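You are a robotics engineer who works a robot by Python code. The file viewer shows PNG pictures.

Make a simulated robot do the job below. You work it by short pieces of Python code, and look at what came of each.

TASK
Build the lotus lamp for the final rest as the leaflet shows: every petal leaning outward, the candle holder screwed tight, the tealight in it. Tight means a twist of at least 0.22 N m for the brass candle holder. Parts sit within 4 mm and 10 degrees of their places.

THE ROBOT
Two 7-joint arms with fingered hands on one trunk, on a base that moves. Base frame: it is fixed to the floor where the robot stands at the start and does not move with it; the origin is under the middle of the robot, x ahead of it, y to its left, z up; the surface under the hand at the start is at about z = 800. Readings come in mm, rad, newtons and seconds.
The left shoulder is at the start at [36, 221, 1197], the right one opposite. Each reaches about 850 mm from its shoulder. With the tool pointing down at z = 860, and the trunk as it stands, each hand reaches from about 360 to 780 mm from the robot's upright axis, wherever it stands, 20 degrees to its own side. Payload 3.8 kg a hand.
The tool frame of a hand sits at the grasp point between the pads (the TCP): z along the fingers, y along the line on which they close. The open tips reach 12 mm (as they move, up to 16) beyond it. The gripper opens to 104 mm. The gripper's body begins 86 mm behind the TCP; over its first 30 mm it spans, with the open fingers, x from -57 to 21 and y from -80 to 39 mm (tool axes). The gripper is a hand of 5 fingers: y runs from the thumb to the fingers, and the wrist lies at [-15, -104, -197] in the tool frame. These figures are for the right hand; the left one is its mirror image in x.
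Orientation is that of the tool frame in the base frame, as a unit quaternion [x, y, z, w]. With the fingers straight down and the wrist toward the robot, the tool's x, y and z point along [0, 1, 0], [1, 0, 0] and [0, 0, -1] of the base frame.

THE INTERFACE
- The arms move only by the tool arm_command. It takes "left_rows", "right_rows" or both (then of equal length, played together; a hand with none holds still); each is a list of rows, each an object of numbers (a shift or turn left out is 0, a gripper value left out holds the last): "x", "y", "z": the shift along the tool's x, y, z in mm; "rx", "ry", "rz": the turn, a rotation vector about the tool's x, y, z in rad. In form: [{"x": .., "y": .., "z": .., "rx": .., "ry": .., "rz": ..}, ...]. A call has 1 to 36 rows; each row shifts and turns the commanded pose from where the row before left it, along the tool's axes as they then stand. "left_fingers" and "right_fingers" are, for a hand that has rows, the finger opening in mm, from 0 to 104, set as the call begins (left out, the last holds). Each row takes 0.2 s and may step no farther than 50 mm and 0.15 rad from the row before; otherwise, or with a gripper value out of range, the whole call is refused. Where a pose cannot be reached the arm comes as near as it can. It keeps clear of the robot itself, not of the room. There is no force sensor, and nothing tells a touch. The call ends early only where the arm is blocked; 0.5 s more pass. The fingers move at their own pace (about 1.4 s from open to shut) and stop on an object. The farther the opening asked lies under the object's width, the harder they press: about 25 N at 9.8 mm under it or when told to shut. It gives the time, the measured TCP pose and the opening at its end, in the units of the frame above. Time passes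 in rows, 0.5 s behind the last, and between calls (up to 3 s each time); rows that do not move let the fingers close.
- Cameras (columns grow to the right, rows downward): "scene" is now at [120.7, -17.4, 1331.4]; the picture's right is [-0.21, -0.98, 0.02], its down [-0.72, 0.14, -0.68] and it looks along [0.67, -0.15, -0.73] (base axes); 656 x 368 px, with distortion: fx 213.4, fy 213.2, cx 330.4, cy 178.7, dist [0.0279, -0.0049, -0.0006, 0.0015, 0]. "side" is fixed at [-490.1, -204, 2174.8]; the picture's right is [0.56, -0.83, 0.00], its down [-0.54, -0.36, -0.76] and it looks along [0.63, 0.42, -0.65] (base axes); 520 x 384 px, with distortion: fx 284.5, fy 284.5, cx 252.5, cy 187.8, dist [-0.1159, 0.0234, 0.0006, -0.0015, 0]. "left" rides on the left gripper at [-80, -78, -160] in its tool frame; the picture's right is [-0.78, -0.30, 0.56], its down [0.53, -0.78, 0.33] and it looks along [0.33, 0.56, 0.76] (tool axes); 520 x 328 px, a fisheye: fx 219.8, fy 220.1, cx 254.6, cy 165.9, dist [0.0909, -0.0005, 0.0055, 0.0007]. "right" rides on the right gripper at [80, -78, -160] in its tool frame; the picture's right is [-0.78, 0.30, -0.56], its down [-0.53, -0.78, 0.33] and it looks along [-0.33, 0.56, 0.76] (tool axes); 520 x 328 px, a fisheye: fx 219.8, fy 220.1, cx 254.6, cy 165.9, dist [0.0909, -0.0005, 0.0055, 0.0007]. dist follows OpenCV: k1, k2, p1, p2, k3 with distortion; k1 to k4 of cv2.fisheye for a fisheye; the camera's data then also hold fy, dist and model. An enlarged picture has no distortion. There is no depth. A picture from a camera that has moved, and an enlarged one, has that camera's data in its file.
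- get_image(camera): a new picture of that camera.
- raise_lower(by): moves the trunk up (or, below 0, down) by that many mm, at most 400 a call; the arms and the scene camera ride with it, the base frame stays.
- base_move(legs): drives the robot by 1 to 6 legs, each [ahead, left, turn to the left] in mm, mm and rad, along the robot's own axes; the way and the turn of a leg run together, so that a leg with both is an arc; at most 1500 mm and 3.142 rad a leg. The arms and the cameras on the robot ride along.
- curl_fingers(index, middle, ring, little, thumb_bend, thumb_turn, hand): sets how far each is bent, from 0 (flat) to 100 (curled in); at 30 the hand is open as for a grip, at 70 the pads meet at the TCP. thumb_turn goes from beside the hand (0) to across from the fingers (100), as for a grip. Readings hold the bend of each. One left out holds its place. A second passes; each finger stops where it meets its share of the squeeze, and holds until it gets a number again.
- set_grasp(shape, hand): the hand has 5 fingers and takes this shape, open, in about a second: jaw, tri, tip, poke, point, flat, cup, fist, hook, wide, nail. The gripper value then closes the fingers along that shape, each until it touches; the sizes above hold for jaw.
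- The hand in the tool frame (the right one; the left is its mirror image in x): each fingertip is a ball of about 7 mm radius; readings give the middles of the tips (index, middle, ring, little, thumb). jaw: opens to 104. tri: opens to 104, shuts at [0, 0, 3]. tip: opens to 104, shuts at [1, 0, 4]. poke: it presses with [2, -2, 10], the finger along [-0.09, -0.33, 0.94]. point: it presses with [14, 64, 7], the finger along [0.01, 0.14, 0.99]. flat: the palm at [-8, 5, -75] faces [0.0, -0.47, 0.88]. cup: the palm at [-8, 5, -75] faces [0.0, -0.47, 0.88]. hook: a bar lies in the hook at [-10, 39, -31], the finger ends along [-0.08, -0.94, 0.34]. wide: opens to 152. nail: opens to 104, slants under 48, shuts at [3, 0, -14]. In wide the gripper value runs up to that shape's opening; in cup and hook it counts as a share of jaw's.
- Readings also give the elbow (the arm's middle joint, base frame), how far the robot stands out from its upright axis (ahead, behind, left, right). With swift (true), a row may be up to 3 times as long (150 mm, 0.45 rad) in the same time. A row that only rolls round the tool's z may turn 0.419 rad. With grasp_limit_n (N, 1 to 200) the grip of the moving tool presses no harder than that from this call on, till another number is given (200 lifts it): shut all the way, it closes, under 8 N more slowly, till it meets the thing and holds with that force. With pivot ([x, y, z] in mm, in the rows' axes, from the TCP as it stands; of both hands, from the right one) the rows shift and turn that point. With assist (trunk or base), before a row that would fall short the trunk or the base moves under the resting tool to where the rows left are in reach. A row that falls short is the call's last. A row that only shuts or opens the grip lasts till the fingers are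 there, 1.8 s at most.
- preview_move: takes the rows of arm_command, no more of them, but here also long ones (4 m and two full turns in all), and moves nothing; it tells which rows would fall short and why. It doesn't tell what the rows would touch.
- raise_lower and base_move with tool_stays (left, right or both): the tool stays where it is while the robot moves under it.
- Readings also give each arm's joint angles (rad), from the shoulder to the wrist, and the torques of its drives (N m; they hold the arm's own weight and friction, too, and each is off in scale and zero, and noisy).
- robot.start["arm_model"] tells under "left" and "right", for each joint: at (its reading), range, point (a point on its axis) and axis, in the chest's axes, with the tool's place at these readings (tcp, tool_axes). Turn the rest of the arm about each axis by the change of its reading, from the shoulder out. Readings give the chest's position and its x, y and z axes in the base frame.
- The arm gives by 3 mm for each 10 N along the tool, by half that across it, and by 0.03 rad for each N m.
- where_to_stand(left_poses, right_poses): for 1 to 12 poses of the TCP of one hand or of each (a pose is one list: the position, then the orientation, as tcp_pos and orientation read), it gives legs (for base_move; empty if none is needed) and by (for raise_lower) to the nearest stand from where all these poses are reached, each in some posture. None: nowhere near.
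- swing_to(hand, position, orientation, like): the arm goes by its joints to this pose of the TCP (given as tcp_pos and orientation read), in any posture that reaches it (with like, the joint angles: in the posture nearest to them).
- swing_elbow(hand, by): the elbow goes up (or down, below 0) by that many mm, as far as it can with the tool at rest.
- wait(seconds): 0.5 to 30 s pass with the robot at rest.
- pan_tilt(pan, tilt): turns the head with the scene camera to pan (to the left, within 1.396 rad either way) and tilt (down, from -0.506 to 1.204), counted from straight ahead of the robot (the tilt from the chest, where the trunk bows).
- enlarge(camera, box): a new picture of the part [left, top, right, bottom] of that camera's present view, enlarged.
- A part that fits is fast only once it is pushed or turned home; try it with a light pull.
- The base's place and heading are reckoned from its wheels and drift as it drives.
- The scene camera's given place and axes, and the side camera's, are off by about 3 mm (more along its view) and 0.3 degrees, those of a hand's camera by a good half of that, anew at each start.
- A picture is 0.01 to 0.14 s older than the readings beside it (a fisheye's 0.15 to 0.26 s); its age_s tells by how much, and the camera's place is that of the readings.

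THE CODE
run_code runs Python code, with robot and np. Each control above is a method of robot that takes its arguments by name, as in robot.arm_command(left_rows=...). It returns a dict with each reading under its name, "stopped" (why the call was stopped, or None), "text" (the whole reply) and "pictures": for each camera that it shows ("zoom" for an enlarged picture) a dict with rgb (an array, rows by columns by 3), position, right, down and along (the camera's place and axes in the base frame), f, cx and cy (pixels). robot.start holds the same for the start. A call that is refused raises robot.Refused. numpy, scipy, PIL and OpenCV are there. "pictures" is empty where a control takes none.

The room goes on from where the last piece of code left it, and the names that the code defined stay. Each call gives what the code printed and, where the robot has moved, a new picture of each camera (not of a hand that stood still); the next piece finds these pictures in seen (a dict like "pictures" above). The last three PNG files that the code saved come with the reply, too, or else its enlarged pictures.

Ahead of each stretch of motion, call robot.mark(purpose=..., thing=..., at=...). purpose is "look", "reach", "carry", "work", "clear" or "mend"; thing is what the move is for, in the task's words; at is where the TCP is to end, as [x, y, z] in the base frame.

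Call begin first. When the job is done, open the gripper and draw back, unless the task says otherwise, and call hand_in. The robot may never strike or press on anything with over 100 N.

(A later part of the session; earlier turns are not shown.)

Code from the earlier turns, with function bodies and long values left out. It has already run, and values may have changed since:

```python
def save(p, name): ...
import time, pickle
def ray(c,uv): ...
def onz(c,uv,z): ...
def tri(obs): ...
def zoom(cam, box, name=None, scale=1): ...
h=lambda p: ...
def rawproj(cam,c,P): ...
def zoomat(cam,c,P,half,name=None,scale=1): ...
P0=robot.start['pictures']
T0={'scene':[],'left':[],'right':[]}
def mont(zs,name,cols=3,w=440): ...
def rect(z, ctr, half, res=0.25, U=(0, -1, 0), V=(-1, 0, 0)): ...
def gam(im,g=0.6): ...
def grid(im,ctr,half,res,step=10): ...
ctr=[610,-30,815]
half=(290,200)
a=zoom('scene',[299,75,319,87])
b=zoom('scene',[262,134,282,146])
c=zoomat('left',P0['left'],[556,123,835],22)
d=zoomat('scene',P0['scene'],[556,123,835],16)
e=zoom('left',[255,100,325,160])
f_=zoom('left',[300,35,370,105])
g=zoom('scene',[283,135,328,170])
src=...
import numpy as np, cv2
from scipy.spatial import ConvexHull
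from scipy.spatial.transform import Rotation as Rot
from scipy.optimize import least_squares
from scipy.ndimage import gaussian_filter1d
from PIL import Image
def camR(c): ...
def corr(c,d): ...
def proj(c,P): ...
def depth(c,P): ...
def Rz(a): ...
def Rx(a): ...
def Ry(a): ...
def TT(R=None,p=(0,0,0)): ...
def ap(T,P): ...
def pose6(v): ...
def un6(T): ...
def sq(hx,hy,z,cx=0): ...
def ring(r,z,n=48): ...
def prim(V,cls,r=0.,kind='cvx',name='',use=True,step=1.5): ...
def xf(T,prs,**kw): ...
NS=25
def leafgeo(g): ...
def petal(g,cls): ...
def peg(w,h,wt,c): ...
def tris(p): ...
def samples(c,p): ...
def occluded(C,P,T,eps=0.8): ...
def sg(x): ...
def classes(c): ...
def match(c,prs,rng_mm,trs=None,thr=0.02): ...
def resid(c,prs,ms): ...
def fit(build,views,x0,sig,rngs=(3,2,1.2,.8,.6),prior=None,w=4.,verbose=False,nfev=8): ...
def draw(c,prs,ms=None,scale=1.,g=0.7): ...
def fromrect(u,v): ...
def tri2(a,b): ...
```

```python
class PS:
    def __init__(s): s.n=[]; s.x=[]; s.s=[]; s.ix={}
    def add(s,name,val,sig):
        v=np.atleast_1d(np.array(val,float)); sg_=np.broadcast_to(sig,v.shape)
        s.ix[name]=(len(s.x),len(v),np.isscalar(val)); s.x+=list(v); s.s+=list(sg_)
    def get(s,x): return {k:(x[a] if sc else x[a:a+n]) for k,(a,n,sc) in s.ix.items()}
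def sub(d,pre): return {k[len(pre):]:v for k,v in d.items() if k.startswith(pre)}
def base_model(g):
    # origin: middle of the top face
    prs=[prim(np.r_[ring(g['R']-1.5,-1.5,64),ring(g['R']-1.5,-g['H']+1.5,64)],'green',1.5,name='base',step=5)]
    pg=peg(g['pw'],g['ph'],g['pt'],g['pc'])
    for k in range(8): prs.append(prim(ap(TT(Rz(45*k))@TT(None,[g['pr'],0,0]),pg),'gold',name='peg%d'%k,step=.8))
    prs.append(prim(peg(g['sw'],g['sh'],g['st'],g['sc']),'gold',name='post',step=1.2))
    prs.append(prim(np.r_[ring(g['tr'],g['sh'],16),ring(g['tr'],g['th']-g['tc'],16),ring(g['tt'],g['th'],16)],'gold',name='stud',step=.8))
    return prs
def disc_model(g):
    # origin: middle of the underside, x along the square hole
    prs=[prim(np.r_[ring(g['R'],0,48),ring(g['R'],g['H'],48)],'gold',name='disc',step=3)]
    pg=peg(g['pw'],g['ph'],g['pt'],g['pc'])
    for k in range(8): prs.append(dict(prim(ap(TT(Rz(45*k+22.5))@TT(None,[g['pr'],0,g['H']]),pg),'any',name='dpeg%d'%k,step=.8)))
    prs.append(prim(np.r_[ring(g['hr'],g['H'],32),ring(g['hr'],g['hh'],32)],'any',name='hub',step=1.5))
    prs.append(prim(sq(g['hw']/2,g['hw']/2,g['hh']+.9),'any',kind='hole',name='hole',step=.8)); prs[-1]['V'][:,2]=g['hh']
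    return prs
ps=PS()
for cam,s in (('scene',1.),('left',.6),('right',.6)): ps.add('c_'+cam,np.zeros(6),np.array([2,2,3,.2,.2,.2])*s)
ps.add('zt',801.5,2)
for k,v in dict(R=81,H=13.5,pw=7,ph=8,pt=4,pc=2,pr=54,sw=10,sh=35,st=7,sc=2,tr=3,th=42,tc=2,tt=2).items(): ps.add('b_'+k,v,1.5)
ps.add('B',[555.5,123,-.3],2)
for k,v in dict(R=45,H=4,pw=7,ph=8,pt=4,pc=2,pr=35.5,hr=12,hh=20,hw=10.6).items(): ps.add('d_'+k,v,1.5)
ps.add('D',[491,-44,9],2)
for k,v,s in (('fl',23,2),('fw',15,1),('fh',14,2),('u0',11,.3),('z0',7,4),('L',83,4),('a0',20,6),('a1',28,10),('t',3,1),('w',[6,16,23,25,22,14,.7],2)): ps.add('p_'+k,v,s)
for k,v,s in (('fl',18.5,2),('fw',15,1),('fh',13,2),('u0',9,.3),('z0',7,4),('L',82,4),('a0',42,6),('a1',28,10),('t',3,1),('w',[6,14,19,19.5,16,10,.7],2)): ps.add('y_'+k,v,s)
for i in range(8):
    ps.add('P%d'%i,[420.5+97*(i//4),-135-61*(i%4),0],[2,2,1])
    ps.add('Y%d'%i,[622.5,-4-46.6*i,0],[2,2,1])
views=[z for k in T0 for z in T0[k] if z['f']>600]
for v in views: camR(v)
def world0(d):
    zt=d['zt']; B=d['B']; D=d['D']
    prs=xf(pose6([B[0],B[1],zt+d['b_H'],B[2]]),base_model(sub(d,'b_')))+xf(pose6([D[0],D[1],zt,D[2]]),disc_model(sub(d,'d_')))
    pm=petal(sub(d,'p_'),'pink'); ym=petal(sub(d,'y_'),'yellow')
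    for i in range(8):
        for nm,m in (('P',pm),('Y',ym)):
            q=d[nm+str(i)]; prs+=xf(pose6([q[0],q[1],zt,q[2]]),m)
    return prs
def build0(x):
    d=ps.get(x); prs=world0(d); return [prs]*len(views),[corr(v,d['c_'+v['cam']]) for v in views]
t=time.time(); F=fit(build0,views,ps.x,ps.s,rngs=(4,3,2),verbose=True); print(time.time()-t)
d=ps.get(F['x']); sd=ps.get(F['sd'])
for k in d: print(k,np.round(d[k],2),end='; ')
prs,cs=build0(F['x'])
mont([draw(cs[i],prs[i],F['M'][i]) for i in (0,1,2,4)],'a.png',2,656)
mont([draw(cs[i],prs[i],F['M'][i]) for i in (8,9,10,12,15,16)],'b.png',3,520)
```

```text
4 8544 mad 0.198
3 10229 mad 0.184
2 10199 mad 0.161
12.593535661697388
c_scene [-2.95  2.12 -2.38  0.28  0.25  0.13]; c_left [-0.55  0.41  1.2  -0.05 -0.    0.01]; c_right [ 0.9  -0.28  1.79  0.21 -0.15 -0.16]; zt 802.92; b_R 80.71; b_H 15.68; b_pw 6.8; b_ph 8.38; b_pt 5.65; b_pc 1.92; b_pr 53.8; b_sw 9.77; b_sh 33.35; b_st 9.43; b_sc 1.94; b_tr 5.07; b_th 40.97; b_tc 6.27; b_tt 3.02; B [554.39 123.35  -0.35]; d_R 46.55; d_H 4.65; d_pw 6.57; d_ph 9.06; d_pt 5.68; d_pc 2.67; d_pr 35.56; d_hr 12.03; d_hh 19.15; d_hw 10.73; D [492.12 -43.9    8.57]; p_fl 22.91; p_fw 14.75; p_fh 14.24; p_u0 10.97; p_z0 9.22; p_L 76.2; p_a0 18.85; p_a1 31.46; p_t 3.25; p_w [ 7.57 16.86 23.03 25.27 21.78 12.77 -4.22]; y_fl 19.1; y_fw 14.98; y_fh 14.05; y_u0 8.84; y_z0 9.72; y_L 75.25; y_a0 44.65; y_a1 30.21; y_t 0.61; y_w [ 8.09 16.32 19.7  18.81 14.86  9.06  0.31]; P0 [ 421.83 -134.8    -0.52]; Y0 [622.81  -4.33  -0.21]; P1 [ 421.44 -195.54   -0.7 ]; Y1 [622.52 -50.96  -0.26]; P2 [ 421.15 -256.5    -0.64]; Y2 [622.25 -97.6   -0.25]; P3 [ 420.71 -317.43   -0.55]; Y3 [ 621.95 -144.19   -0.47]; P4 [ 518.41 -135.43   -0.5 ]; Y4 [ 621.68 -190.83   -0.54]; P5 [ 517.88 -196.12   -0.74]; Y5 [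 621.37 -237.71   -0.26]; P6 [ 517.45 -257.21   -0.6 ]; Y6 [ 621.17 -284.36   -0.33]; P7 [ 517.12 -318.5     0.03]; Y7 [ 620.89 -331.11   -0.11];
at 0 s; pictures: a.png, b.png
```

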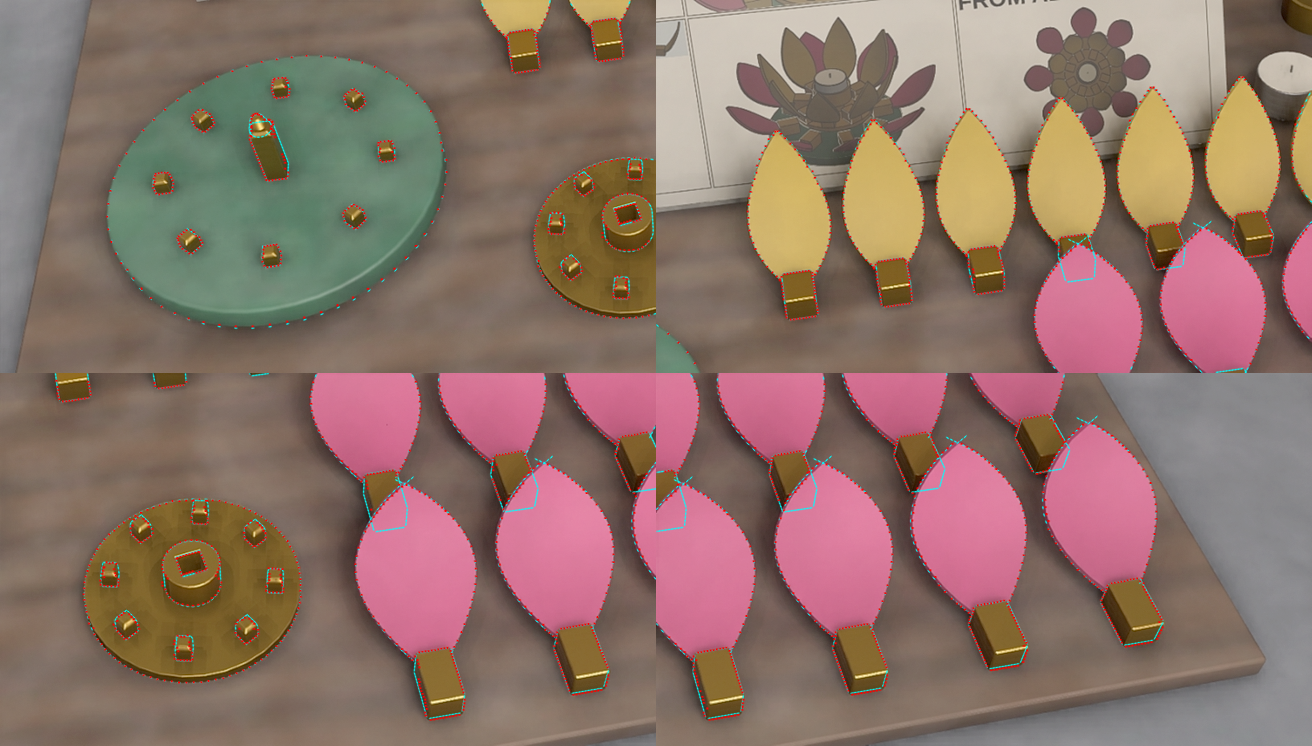

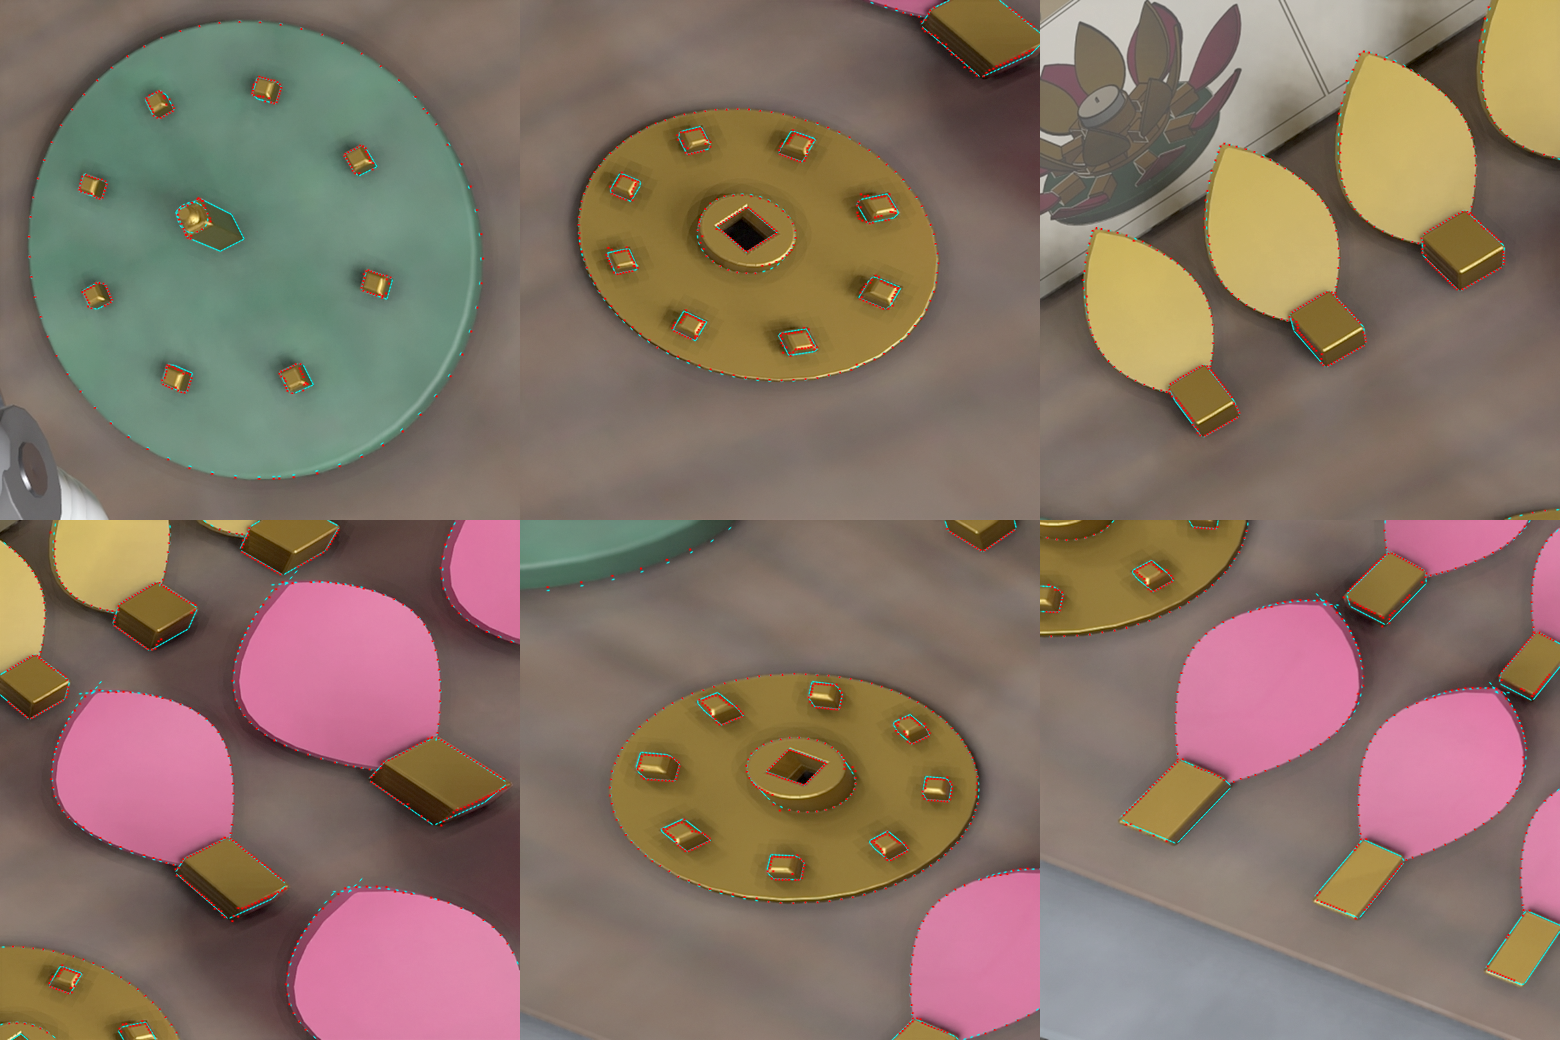

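```python
src=src.replace("Sx=np.sqrt(G)*cs*pk","Sx=G**.3*cs**1.5*pk").replace("'yellow':yel*sg((S-.42)/.04)*sg((V-.38)/.04)","'yellow':yel*sg((S-.42)/.04)*sg((V-.3)/.04)").replace("sg((V-.24)/.03)","sg((V-.2)/.03)*sg((S+V-.8)/.04)")
open('vis.py','w').write(src); exec(src)
for v in views: v.pop('cl',None)
x0=np.array(ps.x); s0=np.array(ps.s); x=F['x'].copy()
def setp(name,val,sig,idx=None):
    a,n,_=ps.ix[name]; sl=slice(a,a+n) if idx is None else a+idx
    x0[sl]=val; x[sl]=val; s0[sl]=sig
setp('p_w',.8,.2,6); setp('y_w',.8,.2,6); setp('p_L',73,3); setp('p_t',3,.5); setp('y_t',3,.5)
for k,v in dict(b_tr=3,b_tt=2,b_tc=1.5,b_st=7,b_sc=2,b_pt=4.4,d_pt=4.4,b_pc=2,d_pc=2).items(): setp(k,v,.15)
F=fit(build0,views,x,s0,rngs=(2.5,2,1.5,1,1),prior=x0,verbose=True)
d=ps.get(F['x']); sd=ps.get(F['sd'])
for k in d: print(k,np.round(d[k],2),end='; ')
prs,cs=build0(F['x'])
Image.fromarray(draw(cs[10],prs[10],F['M'][10],2)).save('a.png')
# kinematics
AM=robot.start['arm_model']
def rotm(ax,a):
    K=np.array([[0,-ax[2],ax[1]],[ax[2],0,-ax[0]],[-ax[1],ax[0],0]]); return np.eye(3)+np.sin(a)*K+(1-np.cos(a))*K@K
KIN={}
for h_ in ('left','right'):
    m=AM[h_]; ax=np.array(m['axis']); ax/=np.linalg.norm(ax,axis=1,keepdims=True)
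    U,_,Vt=np.linalg.svd(np.array(m['tool_axes']).T)
    KIN[h_]=dict(at=np.array(m['at']),rg=np.array(m['range']),pt=np.array(m['point']),ax=ax,T=TT(U@Vt,m['tcp']))
def chestT(r): 
    U,_,Vt=np.linalg.svd(np.array(r['chest axes']).T); return TT(U@Vt,r['chest position'])
def fk(h,q,C):
    k=KIN[h]; T=C.copy(); P=[];A=[]
    for i in range(7):
        P.append(ap(T,k['pt'][i])); A.append(T[:3,:3]@k['ax'][i])
        R=rotm(k['ax'][i],q[i]-k['at'][i]); T=T@TT(R,k['pt'][i]-R@k['pt'][i])
    return T@k['T'],np.array(P),np.array(A)
C0=chestT(robot.start)
for h_ in KIN: 
    T,P,A=fk(h_,KIN[h_]['at'],C0); print('\n',T[:3,3],P,ap(np.linalg.inv(T),P[4:]),A[6]@T[:3,:3])
```

```text
2.5 10326 mad 0.178
2 10095 mad 0.165
1.5 10026 mad 0.147
1 9822 mad 0.125
1 9805 mad 0.121
c_scene [-1.81  1.96 -1.96  0.3   0.16  0.16]; c_left [-0.46  0.48  1.11  0.   -0.02 -0.01]; c_right [ 0.74 -0.4   1.97  0.23 -0.13 -0.13]; zt 803.36; b_R 80.72; b_H 16.15; b_pw 6.82; b_ph 9.15; b_pt 4.38; b_pc 1.97; b_pr 53.75; b_sw 9.87; b_sh 34.81; b_st 7.01; b_sc 2.02; b_tr 2.95; b_th 42.12; b_tc 1.53; b_tt 2.03; B [554.29 123.02  -0.36]; d_R 46.5; d_H 4.82; d_pw 6.86; d_ph 8.31; d_pt 4.68; d_pc 2.31; d_pr 35.48; d_hr 12.08; d_hh 19.01; d_hw 10.77; D [492.35 -44.01   8.54]; p_fl 23.72; p_fw 14.83; p_fh 14.11; p_u0 11.02; p_z0 8.99; p_L 73.61; p_a0 18.76; p_a1 30.34; p_t 3.2; p_w [ 7.28 16.38 22.62 25.3  22.74 15.1   0.78]; y_fl 19.19; y_fw 15.04; y_fh 13.86; y_u0 8.87; y_z0 8.8; y_L 75.59; y_a0 41.71; y_a1 38.78; y_t 2.99; y_w [ 7.61 15.9  19.53 18.91 15.    9.07  0.79]; P0 [ 421.81 -134.76   -0.56]; Y0 [623.03  -4.44  -0.26]; P1 [ 421.39 -195.5    -0.63]; Y1 [622.75 -51.    -0.42]; P2 [ 420.95 -256.31   -0.7 ]; Y2 [622.47 -97.64  -0.39]; P3 [ 420.52 -317.03   -0.74]; Y3 [ 622.14 -144.21   -0.53]; P4 [ 518.15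 -135.46   -0.47]; Y4 [ 621.81 -190.84   -0.54]; P5 [ 517.65 -196.1    -0.68]; Y5 [ 621.53 -237.61   -0.34]; P6 [ 517.26 -257.03   -0.63]; Y6 [ 621.26 -284.3    -0.25]; P7 [ 516.87 -318.21   -0.03]; Y7 [ 620.95 -330.91   -0.09]; 
 [ 517.649  111.012 1060.922] [[  36.556  153.    1196.622]
 [  36.556  222.    1196.628]
 [  94.284  231.006 1131.337]
 [ 250.327  241.919  996.563]
 [ 320.354  204.111 1071.028]
 [ 413.273  125.992 1258.179]
 [ 446.338  125.997 1214.306]] [[  93.129 -197.284  -10.066]
 [  14.997 -104.414 -197.236]
 [  14.996  -71.34  -153.37 ]] [ 0.    -0.602 -0.799]

 [ 474.017 -323.392 1101.192] [[  36.564 -151.2   1196.691]
 [  36.563 -220.2   1196.684]
 [  41.541 -304.402 1220.523]
 [  81.917 -497.509 1281.399]
 [ 184.422 -462.51  1293.375]
 [ 369.64  -338.312 1298.446]
 [ 402.705 -338.307 1254.574]] [[-139.124 -289.687 -192.04 ]
 [ -14.946 -104.457 -197.21 ]
 [ -14.937  -71.374 -153.35 ]] [-0.     0.602  0.799]
at 0 s; pictures: a.png
```

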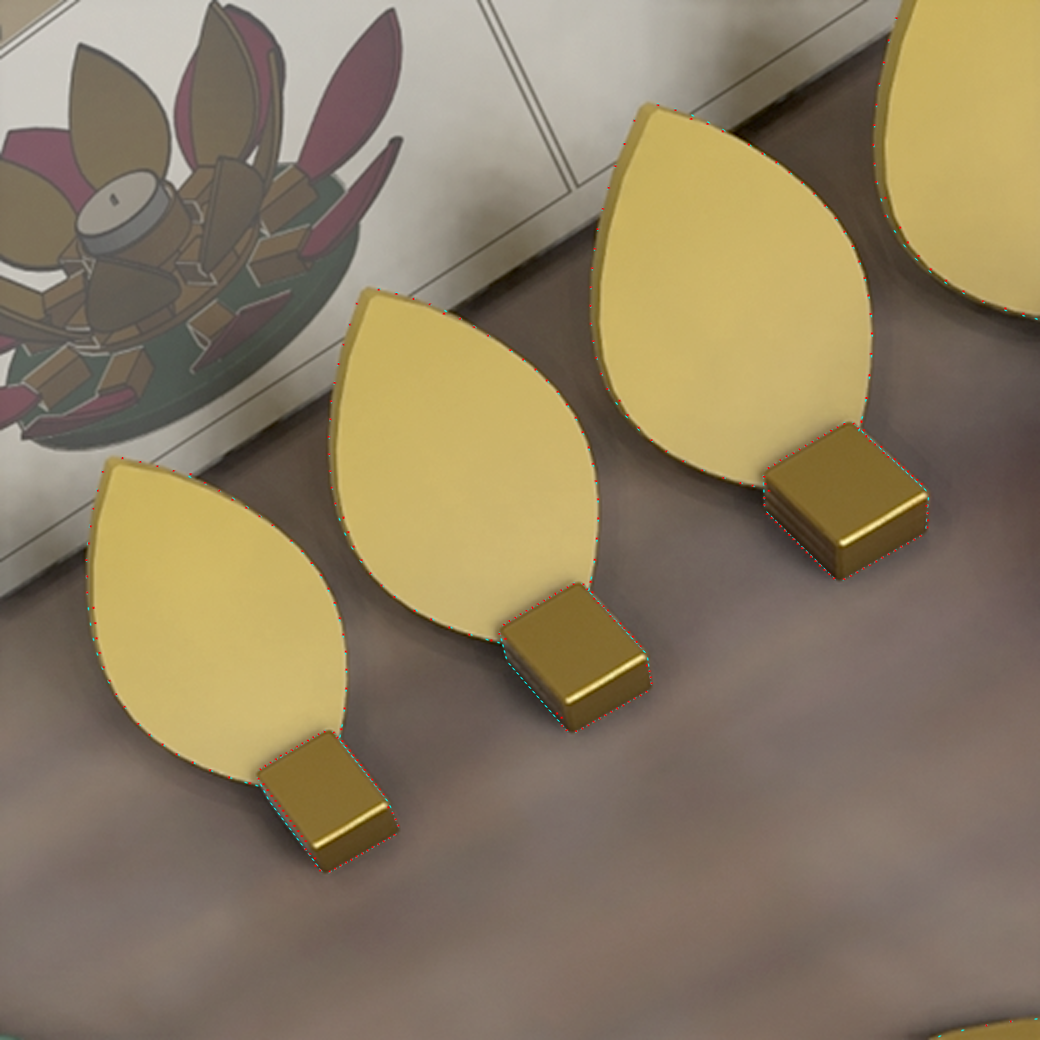

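```python
G0=ps.get(F['x']); DC={k:G0['c_'+k].copy() for k in ('scene','left','right')}; DC['side']=np.zeros(6)
def cz(z): return corr(z,DC[z['cam']])
ls=zoom('scene',[205,55,375,180]); lr=zoom('right',[40,0,280,150]); ll=zoom('left',[165,0,440,180]); sdz=zoom('side',[290,165,410,260])
Image.fromarray(ls['rgb']).save('a.png'); mont([lr,ll],'b.png',2,520); Image.fromarray(sdz['rgb']).resize((1040,768)).save('c.png')
```

```text
at 0 s; pictures: a.png, b.png, c.png
```

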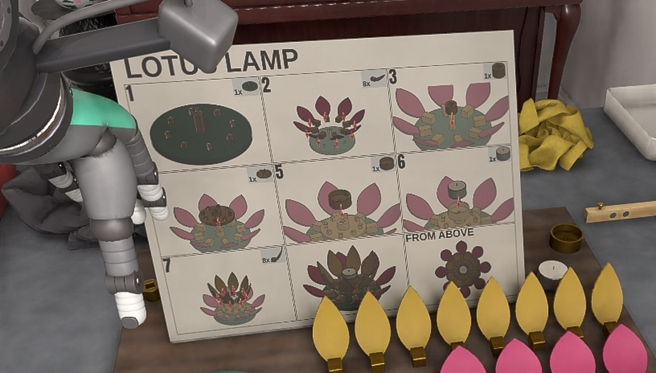

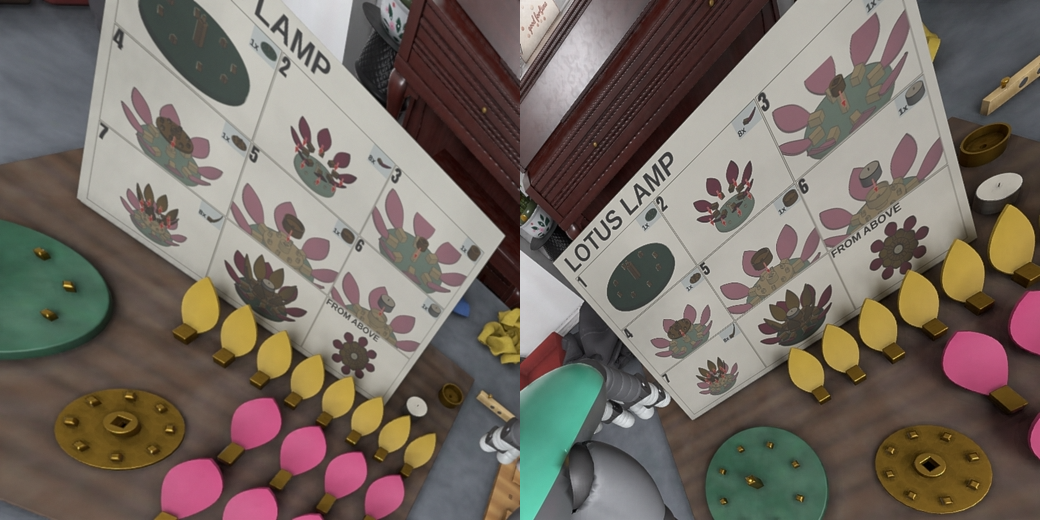

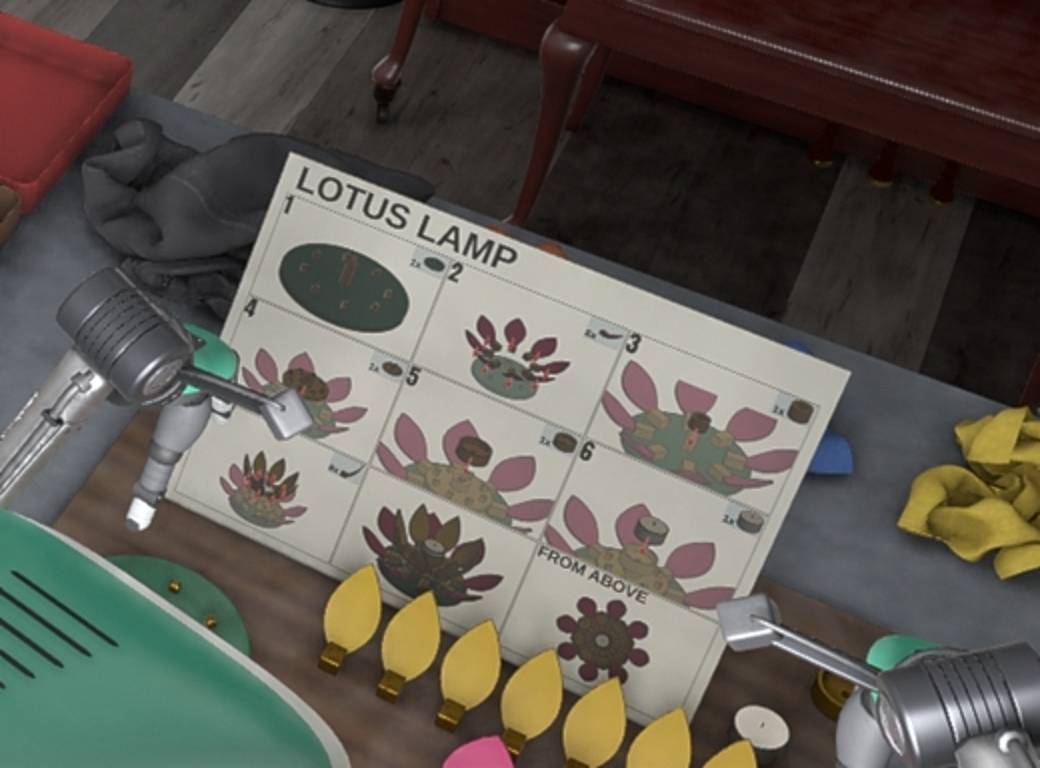

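```python
TR=tri([(cz(ls),(513,30)),(cz(lr),(504,237)),(cz(sdz),(425,186))]); BL=tri([(cz(ls),(170,340)),(cz(lr),(77,199)),(cz(ll),(172,419)),(cz(sdz),(83,248))])
TL=tri([(cz(ll),(37,260)),(cz(sdz),(144.5,76))]); BR=tri([(cz(lr),(386,404)),(cz(ll),(455,238))])
print(TR,BL,TL,BR)
sp=zoom('scene',[222,138,246,152]); 
print('spacer',onz(cz(T0['scene'][6]),np.array([243*656/600,190*656/600]),803.4+20))
up=(TR[0]-BR[0]+TL[0]-BL[0]); rt=(TR[0]-TL[0]+BR[0]-BL[0]); rt/=np.linalg.norm(rt); up-=rt*(up@rt); up/=np.linalg.norm(up); print(up,rt,np.degrees(np.arccos(up[2])))
LC=(TR[0]+BL[0]+TL[0]+BR[0])/4; LUP,LRT=up,rt
# panels
def panel(u,v,half,cam,res):
    P=LC+rt*u+up*v; z=zoomat(cam,P0[cam],P,{'scene':30,'left':44,'right':40}[cam]); return gam(rect(cz(z),P,half,res,U=rt,V=-up),.7)
Image.fromarray(np.hstack([panel(137,-100,45,'right',.14),panel(137,-100,45,'scene',.14)])).save('a.png')
Image.fromarray(panel(137,72,(72,48),'scene',.11)).save('b.png')
Image.fromarray(gam(sp['rgb'])).save('c.png')
```

```text
(array([ 841.144, -247.646, 1074.222]), [0.8790223721848794, 2.6445928369622425, 2.4274935530537083]) (array([701.322, 175.266, 811.545]), [1.7316446841156459, 1.3352746889092952, 1.4847859712980747, 2.078534795341581]) (array([ 853.561,  172.521, 1070.241]), [4.0193228704038315, 4.019322870403779]) (array([ 703.265, -248.71 ,  807.695]), [4.180489710101944, 4.180489710101895])
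spacer [794.278 203.925 823.4  ]
[ 0.483 -0.006  0.875] [-0.012 -1.     0.   ] 28.91477622155324
at 0 s; pictures: a.png, b.png, c.png
```

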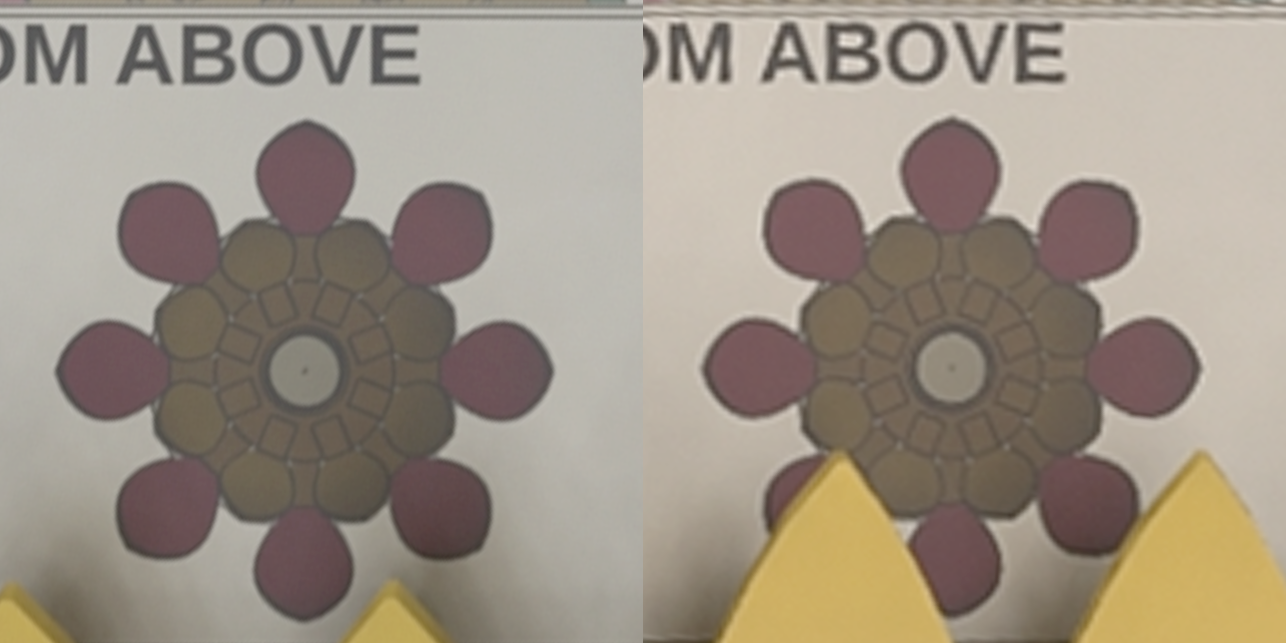

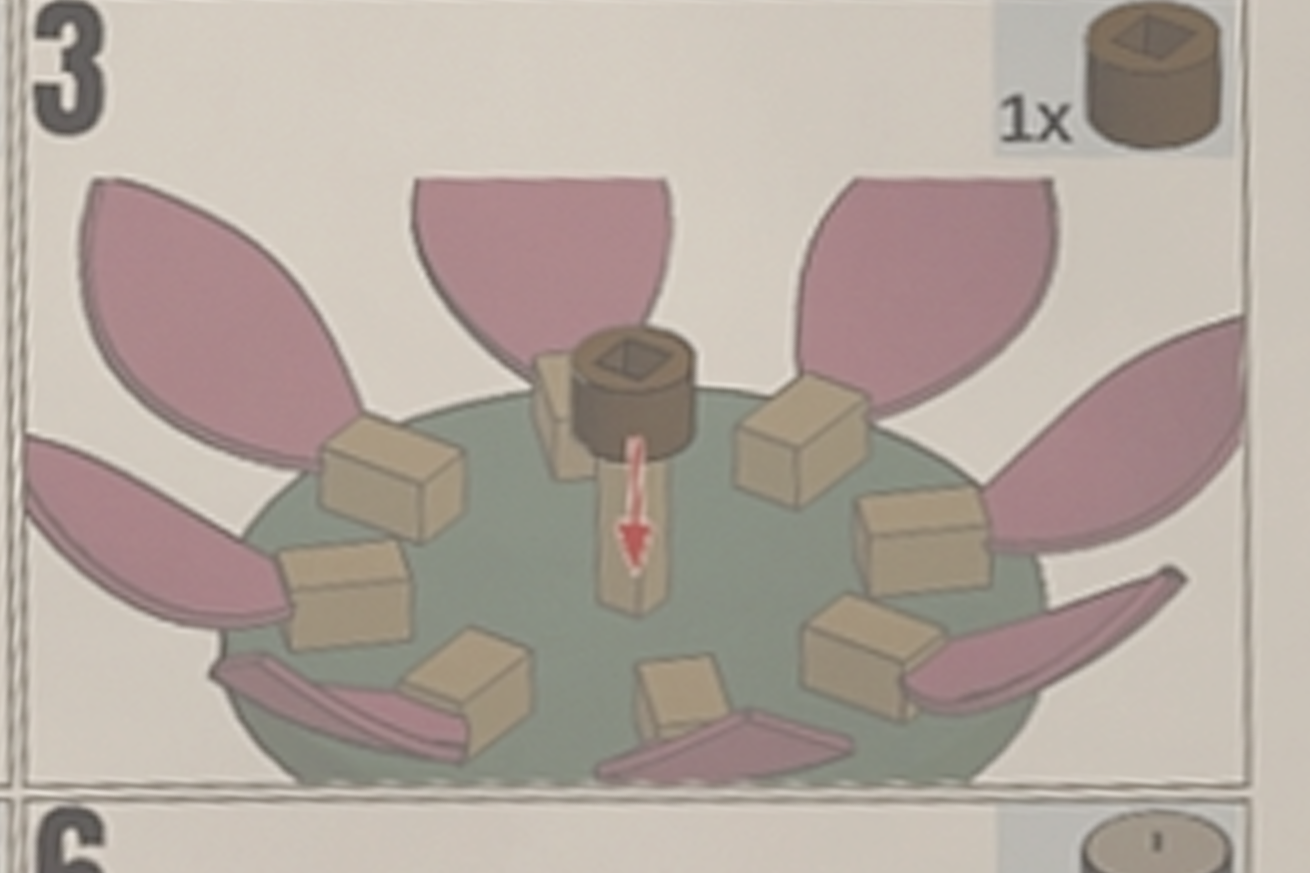

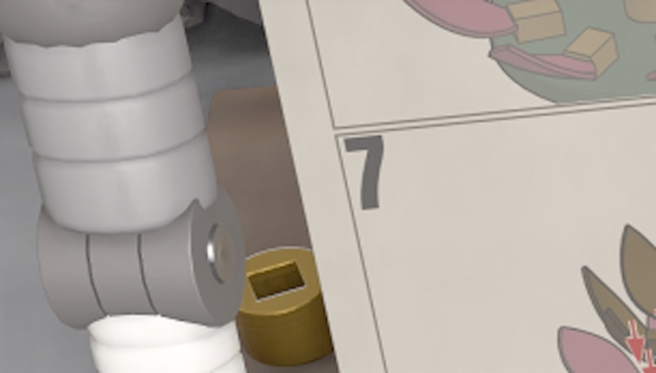

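```python
# (k, outer?, side(+1 = counter-clockwise), top?, u, v)
O=[(0,0,1,1,855,497),(0,1,1,1,978,488),(0,1,-1,1,992,523),(0,0,-1,1,869,535),(0,0,-1,0,872,597),(0,1,-1,0,990,585),
(1,0,1,1,735,428),(1,1,1,1,808,375),(1,1,-1,1,870,393),(1,0,-1,1,797,449),(1,0,1,0,737,486),(1,0,-1,0,797,508),
(2,1,1,1,533,357),(2,0,1,0,557,479),
(3,1,1,1,320,451),(3,1,-1,1,364,413),(3,0,-1,1,464,445),(3,0,1,1,420,483),(3,1,1,0,324,510),(3,0,1,0,421,543),(3,0,-1,0,466,505),
(4,1,-1,1,277,550),(4,0,-1,1,400,540),(4,0,1,1,409,578),(4,1,1,1,287,588),(4,0,1,0,412,640),(4,1,1,0,291,650),
(5,0,-1,1,472,627),(5,0,1,1,532,650),(5,1,1,1,467,711),(5,1,-1,1,402,685),(5,0,1,0,532,712),
(6,0,-1,1,636,663),(6,0,1,1,714,654),(6,1,-1,1,655,733),
(7,0,1,1,848,593),(7,0,-1,1,802,631),(7,1,1,1,948,633),(7,1,-1,1,905,671),(7,0,-1,0,802,685),(7,1,-1,0,902,720)]
O=np.array(O,float); RIM=np.array([(1040,575),(720,388),(430,410),(250,530),(220,640),(480,397),(900,433),(1045,610)],float)
def pr_(x,P):
    az,el,s,u0,v0,k,asp,ro=x[:8]; P=P@Rz(az).T; el=np.radians(el)
    a=P[:,0]; b=-(P[:,1]*np.sin(el)+P[:,2]*np.cos(el)); dd=P[:,1]*np.cos(el)-P[:,2]*np.sin(el)
    a,b=a+ro*b,b-ro*a
    return np.stack([u0+s*a/(1+k*dd*1e-3),v0+asp*s*b/(1+k*dd*1e-3)],1)
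def rs(x):
    ri,ro,w,h=x[8:12]; P=np.array([Rz(45*o[0])@np.array([ro if o[1] else ri,o[2]*w/2,o[3]*h]) for o in O])
    c=pr_(x,ring(81,0,3000)); dr=[np.min(np.linalg.norm(c-p,axis=1)) for p in RIM]
    return np.r_[(pr_(x,P)-O[:,4:]).ravel(),dr,(x[6]-1)*200]
o=least_squares(rs,[8,32,5,633,600,.5,1,0,44,68,15,14],diff_step=1e-3); print(o.x, np.sqrt(np.mean(o.fun**2)))
g=sub(G0,'p_'); u,z,a,w=leafgeo(g); print('pink',np.c_[u,z,np.degrees(a),w][::3])
g=sub(G0,'y_'); u,z,a,w=leafgeo(g); print('yel',np.c_[u,z,np.degrees(a),w][::3])
```

```text
[ 10.099  32.261   5.076 633.93  598.152   0.109   1.     -0.001  45.801  70.04   15.165  13.855] 2.544126264002203
pink [[11.017  8.991 18.764  7.278]
 [19.625 12.237 22.557 14.364]
 [28.    16.045 26.35  19.876]
 [36.104 20.399 30.143 23.693]
 [43.903 25.28  33.935 25.296]
 [51.361 30.666 37.728 23.855]
 [58.448 36.533 41.521 19.617]
 [65.13  42.856 45.314 12.233]
 [71.38  49.607 49.107  0.775]]
yel [[ 8.87   8.8   41.706  7.61 ]
 [15.651 15.377 46.554 14.275]
 [21.851 22.504 51.402 18.277]
 [27.427 30.13  56.25  19.746]
 [32.338 38.199 61.098 18.907]
 [36.55  46.655 65.945 16.2  ]
 [40.032 55.436 70.793 12.284]
 [42.76  64.48  75.641  7.253]
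 [44.714 73.723 80.489  0.793]]
at 0 s; pictures: none, as the robot has not moved
```

```python
def ik(h,T,q0,C,it=60,center=0.0):
    k=KIN[h]; q=np.array(q0,float); lo,hi=k['rg'][:,0]+.02,k['rg'][:,1]-.02; mid=(lo+hi)/2
    for n in range(it):
        F_,P,A=fk(h,q,C); e=np.r_[(T[:3,3]-F_[:3,3])/300,Rot.from_matrix(T[:3,:3]@F_[:3,:3].T).as_rotvec()]
        J=np.r_[np.cross(A,F_[:3,3]-P).T/300,A.T]
        if np.linalg.norm(e)<1e-4 and (center==0 or n>it-20): break
        W=np.ones(7)
        for _ in range(3):
            Jw=J*W; Ji=Jw.T@np.linalg.inv(Jw@Jw.T+1e-4*np.eye(6)); dq=Ji@e
            if center and n<it-20:
                z=(q-mid)/((hi-lo)/2); gr=-center*z**7*W; dq+=(np.eye(7)-Ji@Jw)@gr
            bad=((q>=hi-1e-6)&(dq>0))|((q<=lo+1e-6)&(dq<0))
            if not (bad&(W>0)).any(): break
            W[bad]=0
        m=np.abs(dq).max(); q=np.clip(q+dq*min(1,.4/max(m,1e-9)),lo,hi)
    return q,np.linalg.norm(e)
def margin(h,q): k=KIN[h]; return float(np.min(np.minimum(q-k['rg'][:,0],k['rg'][:,1]-q)))
Rdown=np.array([[0,1,0],[1,0,0],[0,0,-1.]]).T
def toolR(psi,tx=0,ty=0): return Rz(psi)@Rdown@Rx(tx)@Ry(ty)
rng=np.random.default_rng(0)
def best(h,T,C,n=6):
    out=[]; k=KIN[h]
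    for s in range(n):
        q0=k['at'] if s==0 else rng.uniform(k['rg'][:,0],k['rg'][:,1])*.7
        q,e=ik(h,T,q0,C,50,1.)
        if e<3e-3: out.append((margin(h,q),q))
    return max(out,key=lambda a:a[0]) if out else (-1,None)
t=time.time()
BC=np.array([554.3,123,819.5])
for h_ in ('right','left'):
    for nm,p in (('base',BC+[0,0,10]),('P0',[420,-135,812]),('P4',[518,-135,812]),('P7',[517,-318,812])):
        print(h_,nm,[(ps_,round(best(h_,TT(toolR(ps_),p),C0,3)[0],2)) for ps_ in ((-135,-90,-45,0,45,90,135,180) if nm=='base' else (-90,90))])
print(time.time()-t)
r=robot.preview_move(right_rows=[dict(x=190,y=-50,z=200,rz=-1.57)]); print(r['text']); print(r.keys())
```

```text
right base [(-135, -1), (-90, -1), (-45, -1), (0, 0.33), (45, 0.47), (90, 0.33), (135, -1), (180, -1)]
right P0 [(-90, 0.02), (90, 0.75)]
right P4 [(-90, 0.06), (90, 0.7)]
right P7 [(-90, 0.27), (90, 0.65)]
left base [(-135, -1), (-90, 0.81), (-45, 0.95), (0, 0.81), (45, 0.33), (90, 0.06), (135, -1), (180, -1)]
left P0 [(-90, 0.63), (90, -1)]
left P4 [(-90, 0.41), (90, -1)]
left P7 [(-90, -1), (90, -1)]
1.5028715133666992
every row is in reach
right fingertips at the last pose, as now bent (base frame): [[417.0, -76.0, 899.0], [434.0, -75.0, 898.0], [451.0, -75.0, 902.0], [466.0, -77.0, 921.0], [423.0, -193.0, 900.0]]
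dict_keys(['stopped', 'text', 'every row is in reach', 'right fingertips at the last pose, as now bent (base frame)', 'pictures'])
at 0 s; pictures: scene, side
```

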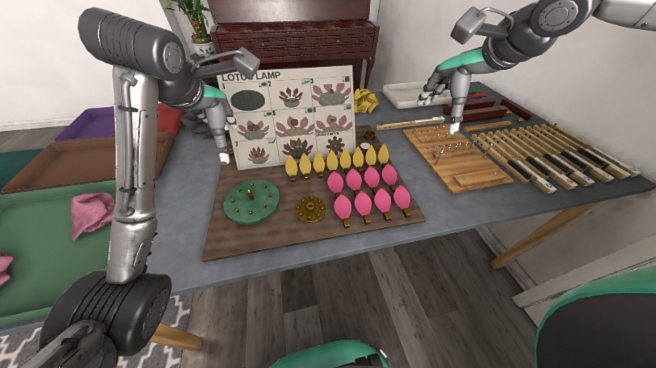

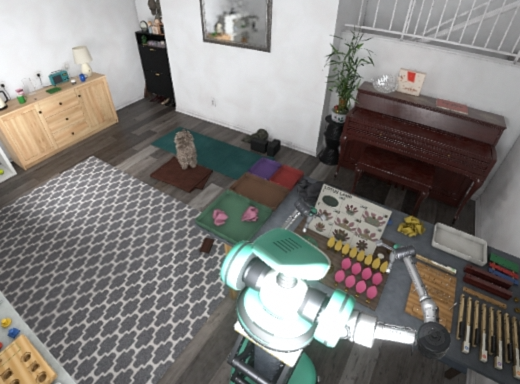

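```python
ST=dict(robot.start); LOG=[]
def upd(r):
    for k,v in r.items():
        if k not in('pictures','text'): ST[k]=v
    LOG.append({k:v for k,v in r.items() if k!='pictures'}); return r
def tcp(h): return TT(Rot.from_quat(ST[h+'_orientation']).as_matrix(),ST[h+'_tcp_pos'])
jawpic=[zoom('scene',[400,0,580,150]),zoom('scene',[150,40,270,175]),zoom('right',[200,110,400,310])]
robot.mark(purpose='reach',thing='pink petal',at=[420,-135,815])
r=upd(robot.set_grasp(shape='tip',hand='right')); print(r['text'])
a=zoom('scene',[400,40,520,145]); b=zoom('right',[190,100,390,300]); c=zoom('side',[375,225,450,300])
mont([gam(z['rgb'],.8) for z in (jawpic[0],a)],'a.png',2,656); mont([gam(z['rgb'],.8) for z in (b,c)],'b.png',2,600)
```

```text
clock: 0.9
left_tcp_pos: [517.2, 110.6, 1060.6]
left_orientation: [0.707, 0.707, 0.0, 0.0]
left_opening: 103.8
left_shape: jaw
left_bend: [30.0, 30.0, 30.0, 30.0, 30.0, 97.0]
left_fingertips: [[-6.0, 57.9, 2.8], [10.5, 58.7, 4.2], [28.7, 59.8, -0.3], [42.6, 57.5, -19.2], [0.4, -59.0, 2.4]]
left_joint angles: [0.813, 0.103, -0.346, 1.969, 0.134, -2.004, 0.396]
left_joint torques: [14.42, -1.37, 2.39, 4.46, -0.21, 0.38, 0.07]
left_elbow: [252.1, 242.7, 997.8]
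right_tcp_pos: [473.0, -325.3, 1103.0]
right_orientation: [0.707, 0.707, 0.001, 0.0]
right_opening: 103.1
right_shape: tip
right_bend: [31.0, 90.0, 93.0, 92.0, 30.0, 97.0]
right_fingertips: [[0.8, 57.9, 2.7], [-8.9, -3.4, -43.3], [-25.3, -7.1, -51.7], [-37.3, -8.7, -55.7], [-0.4, -59.2, 2.7]]
right_joint angles: [-0.112, 1.852, 0.394, 2.073, 1.508, -1.07, 0.688]
right_joint torques: [9.01, 8.66, 7.99, -2.39, -0.38, 0.58, -0.11]
right_elbow: [81.2, -497.4, 1280.4]
trunk travel left (down, up): [-272.0, 184.0]
robot x, y, heading: [3.3, -0.6, 0.0]
stands out: [593.0, 316.0, 301.0, 574.0]
chest position: [-3.0, 0.8, 1200.0]
chest axes: [[0.9959, 0.0, -0.0905], [0.0, 1.0, 0.0001], [0.0905, -0.0001, 0.9959]]
head pan, tilt: [-0.208, 0.731]
at 1 s; pictures: scene, side, a.png, b.png
```

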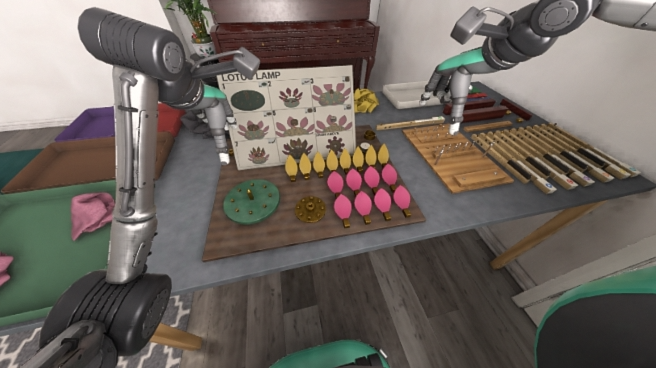

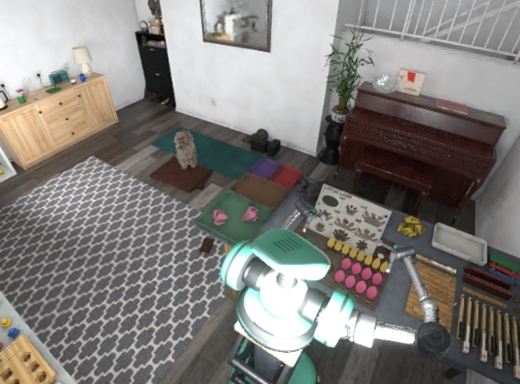

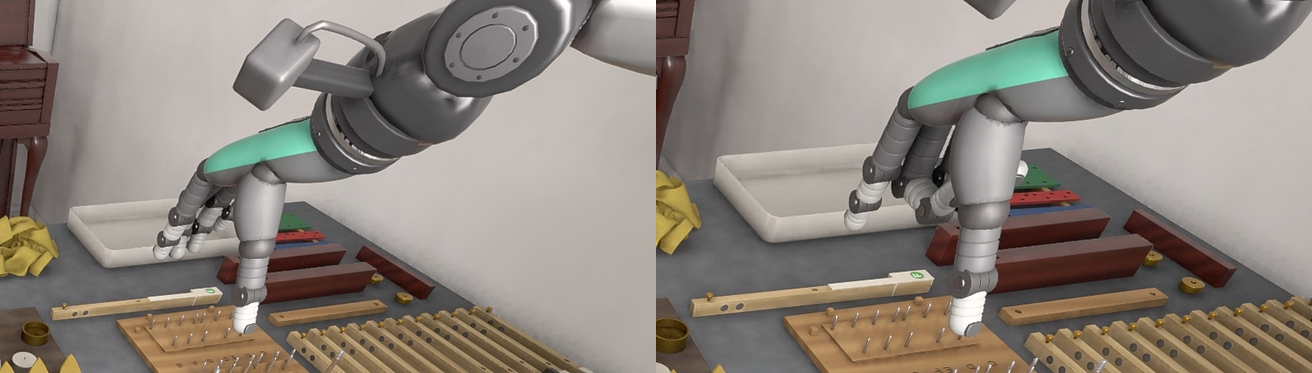

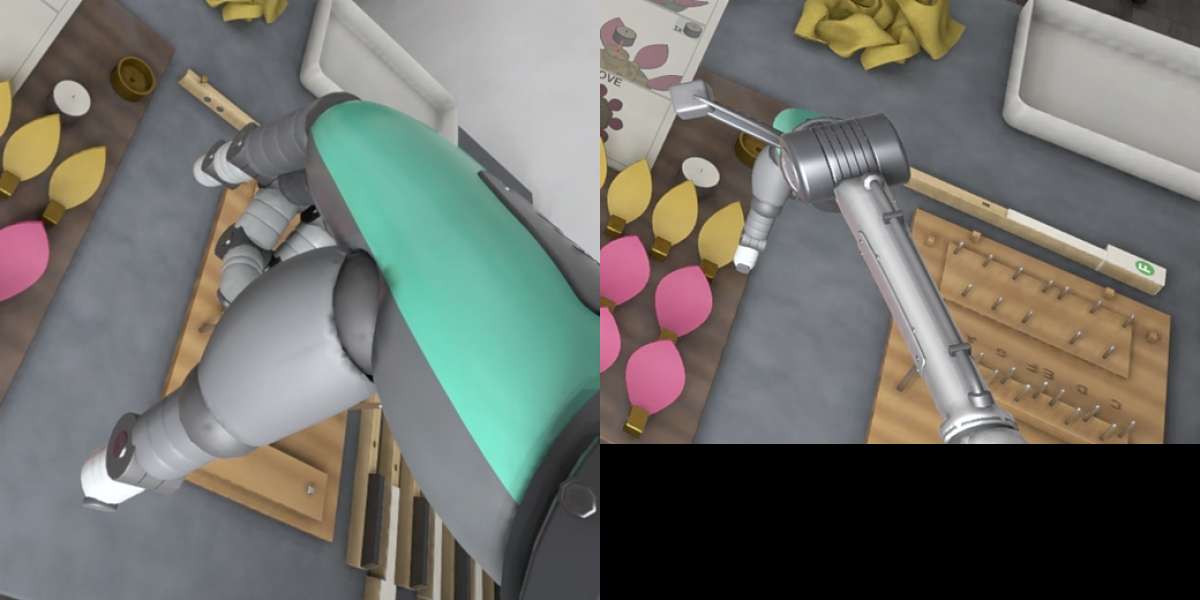

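```python
a2=zoom('scene',[408,62,488,140]); 
Image.fromarray(gam(a2['rgb'],.7)).resize((1312,746),Image.LANCZOS).save('a.png')
b2=zoom('right',[245,120,335,210]); Image.fromarray(gam(b2['rgb'],.7)).resize((780,780),Image.LANCZOS).save('b.png')
Ti=np.linalg.inv(tcp('right')); s_=520/600
for nm,pa,pb in (('iMCP',(908,103),(335,118)),('iPIP',(871,173),(240,160)),('itip',(854,220),(208,172)),('tbase',(990,112),(350,310)),('tMCP',(982,212),(215,425)),('tIP',(975,282),(140,455)),('ttip',(965,324),(103,482)),('mPIP',(905,185),(285,190)),('mDIP',(935,207),(238,245))):
    P,e=tri([(cz(a),(pa[0]-656,pa[1])),(cz(b),np.array(pb)*s_)]); print(nm,ap(Ti,P).round(1),np.round(e,1))
print(proj(cz(a),ap(tcp('right'),ST['right_fingertips']))+[656,0], proj(cz(b),ap(tcp('right'),ST['right_fingertips']))/s_)
```

```text
iMCP [  8.2  37.1 -71.5] [0.6 0.6]
iPIP [  9.6  43.3 -29.2] [2. 2.]
itip [-0.8 61.1  9.7] [0. 0.]
tbase [ 12.4 -27.5 -91.1] [0.1 0.1]
tMCP [  5.5 -44.3 -48.8] [1. 1.]
tIP [ -1.1 -51.5 -12.3] [1.3 1.3]
ttip [ -3.1 -58.2   9.8] [0. 0.]
mPIP [-23.9  56.3 -14.3] [0.8 0.8]
mDIP [ -8.4  13.3 -23.2] [5.4 5.4]
[[ 857.733  212.365]
 [ 957.527  183.888]
 [ 995.238  169.437]
 [1020.245  161.723]
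 [ 967.345  314.436]] [[212.99  169.547]
 [278.199 295.122]
 [338.973 329.519]
 [378.876 352.544]
 [105.042 484.274]]
at 1 s; pictures: a.png, b.png
```

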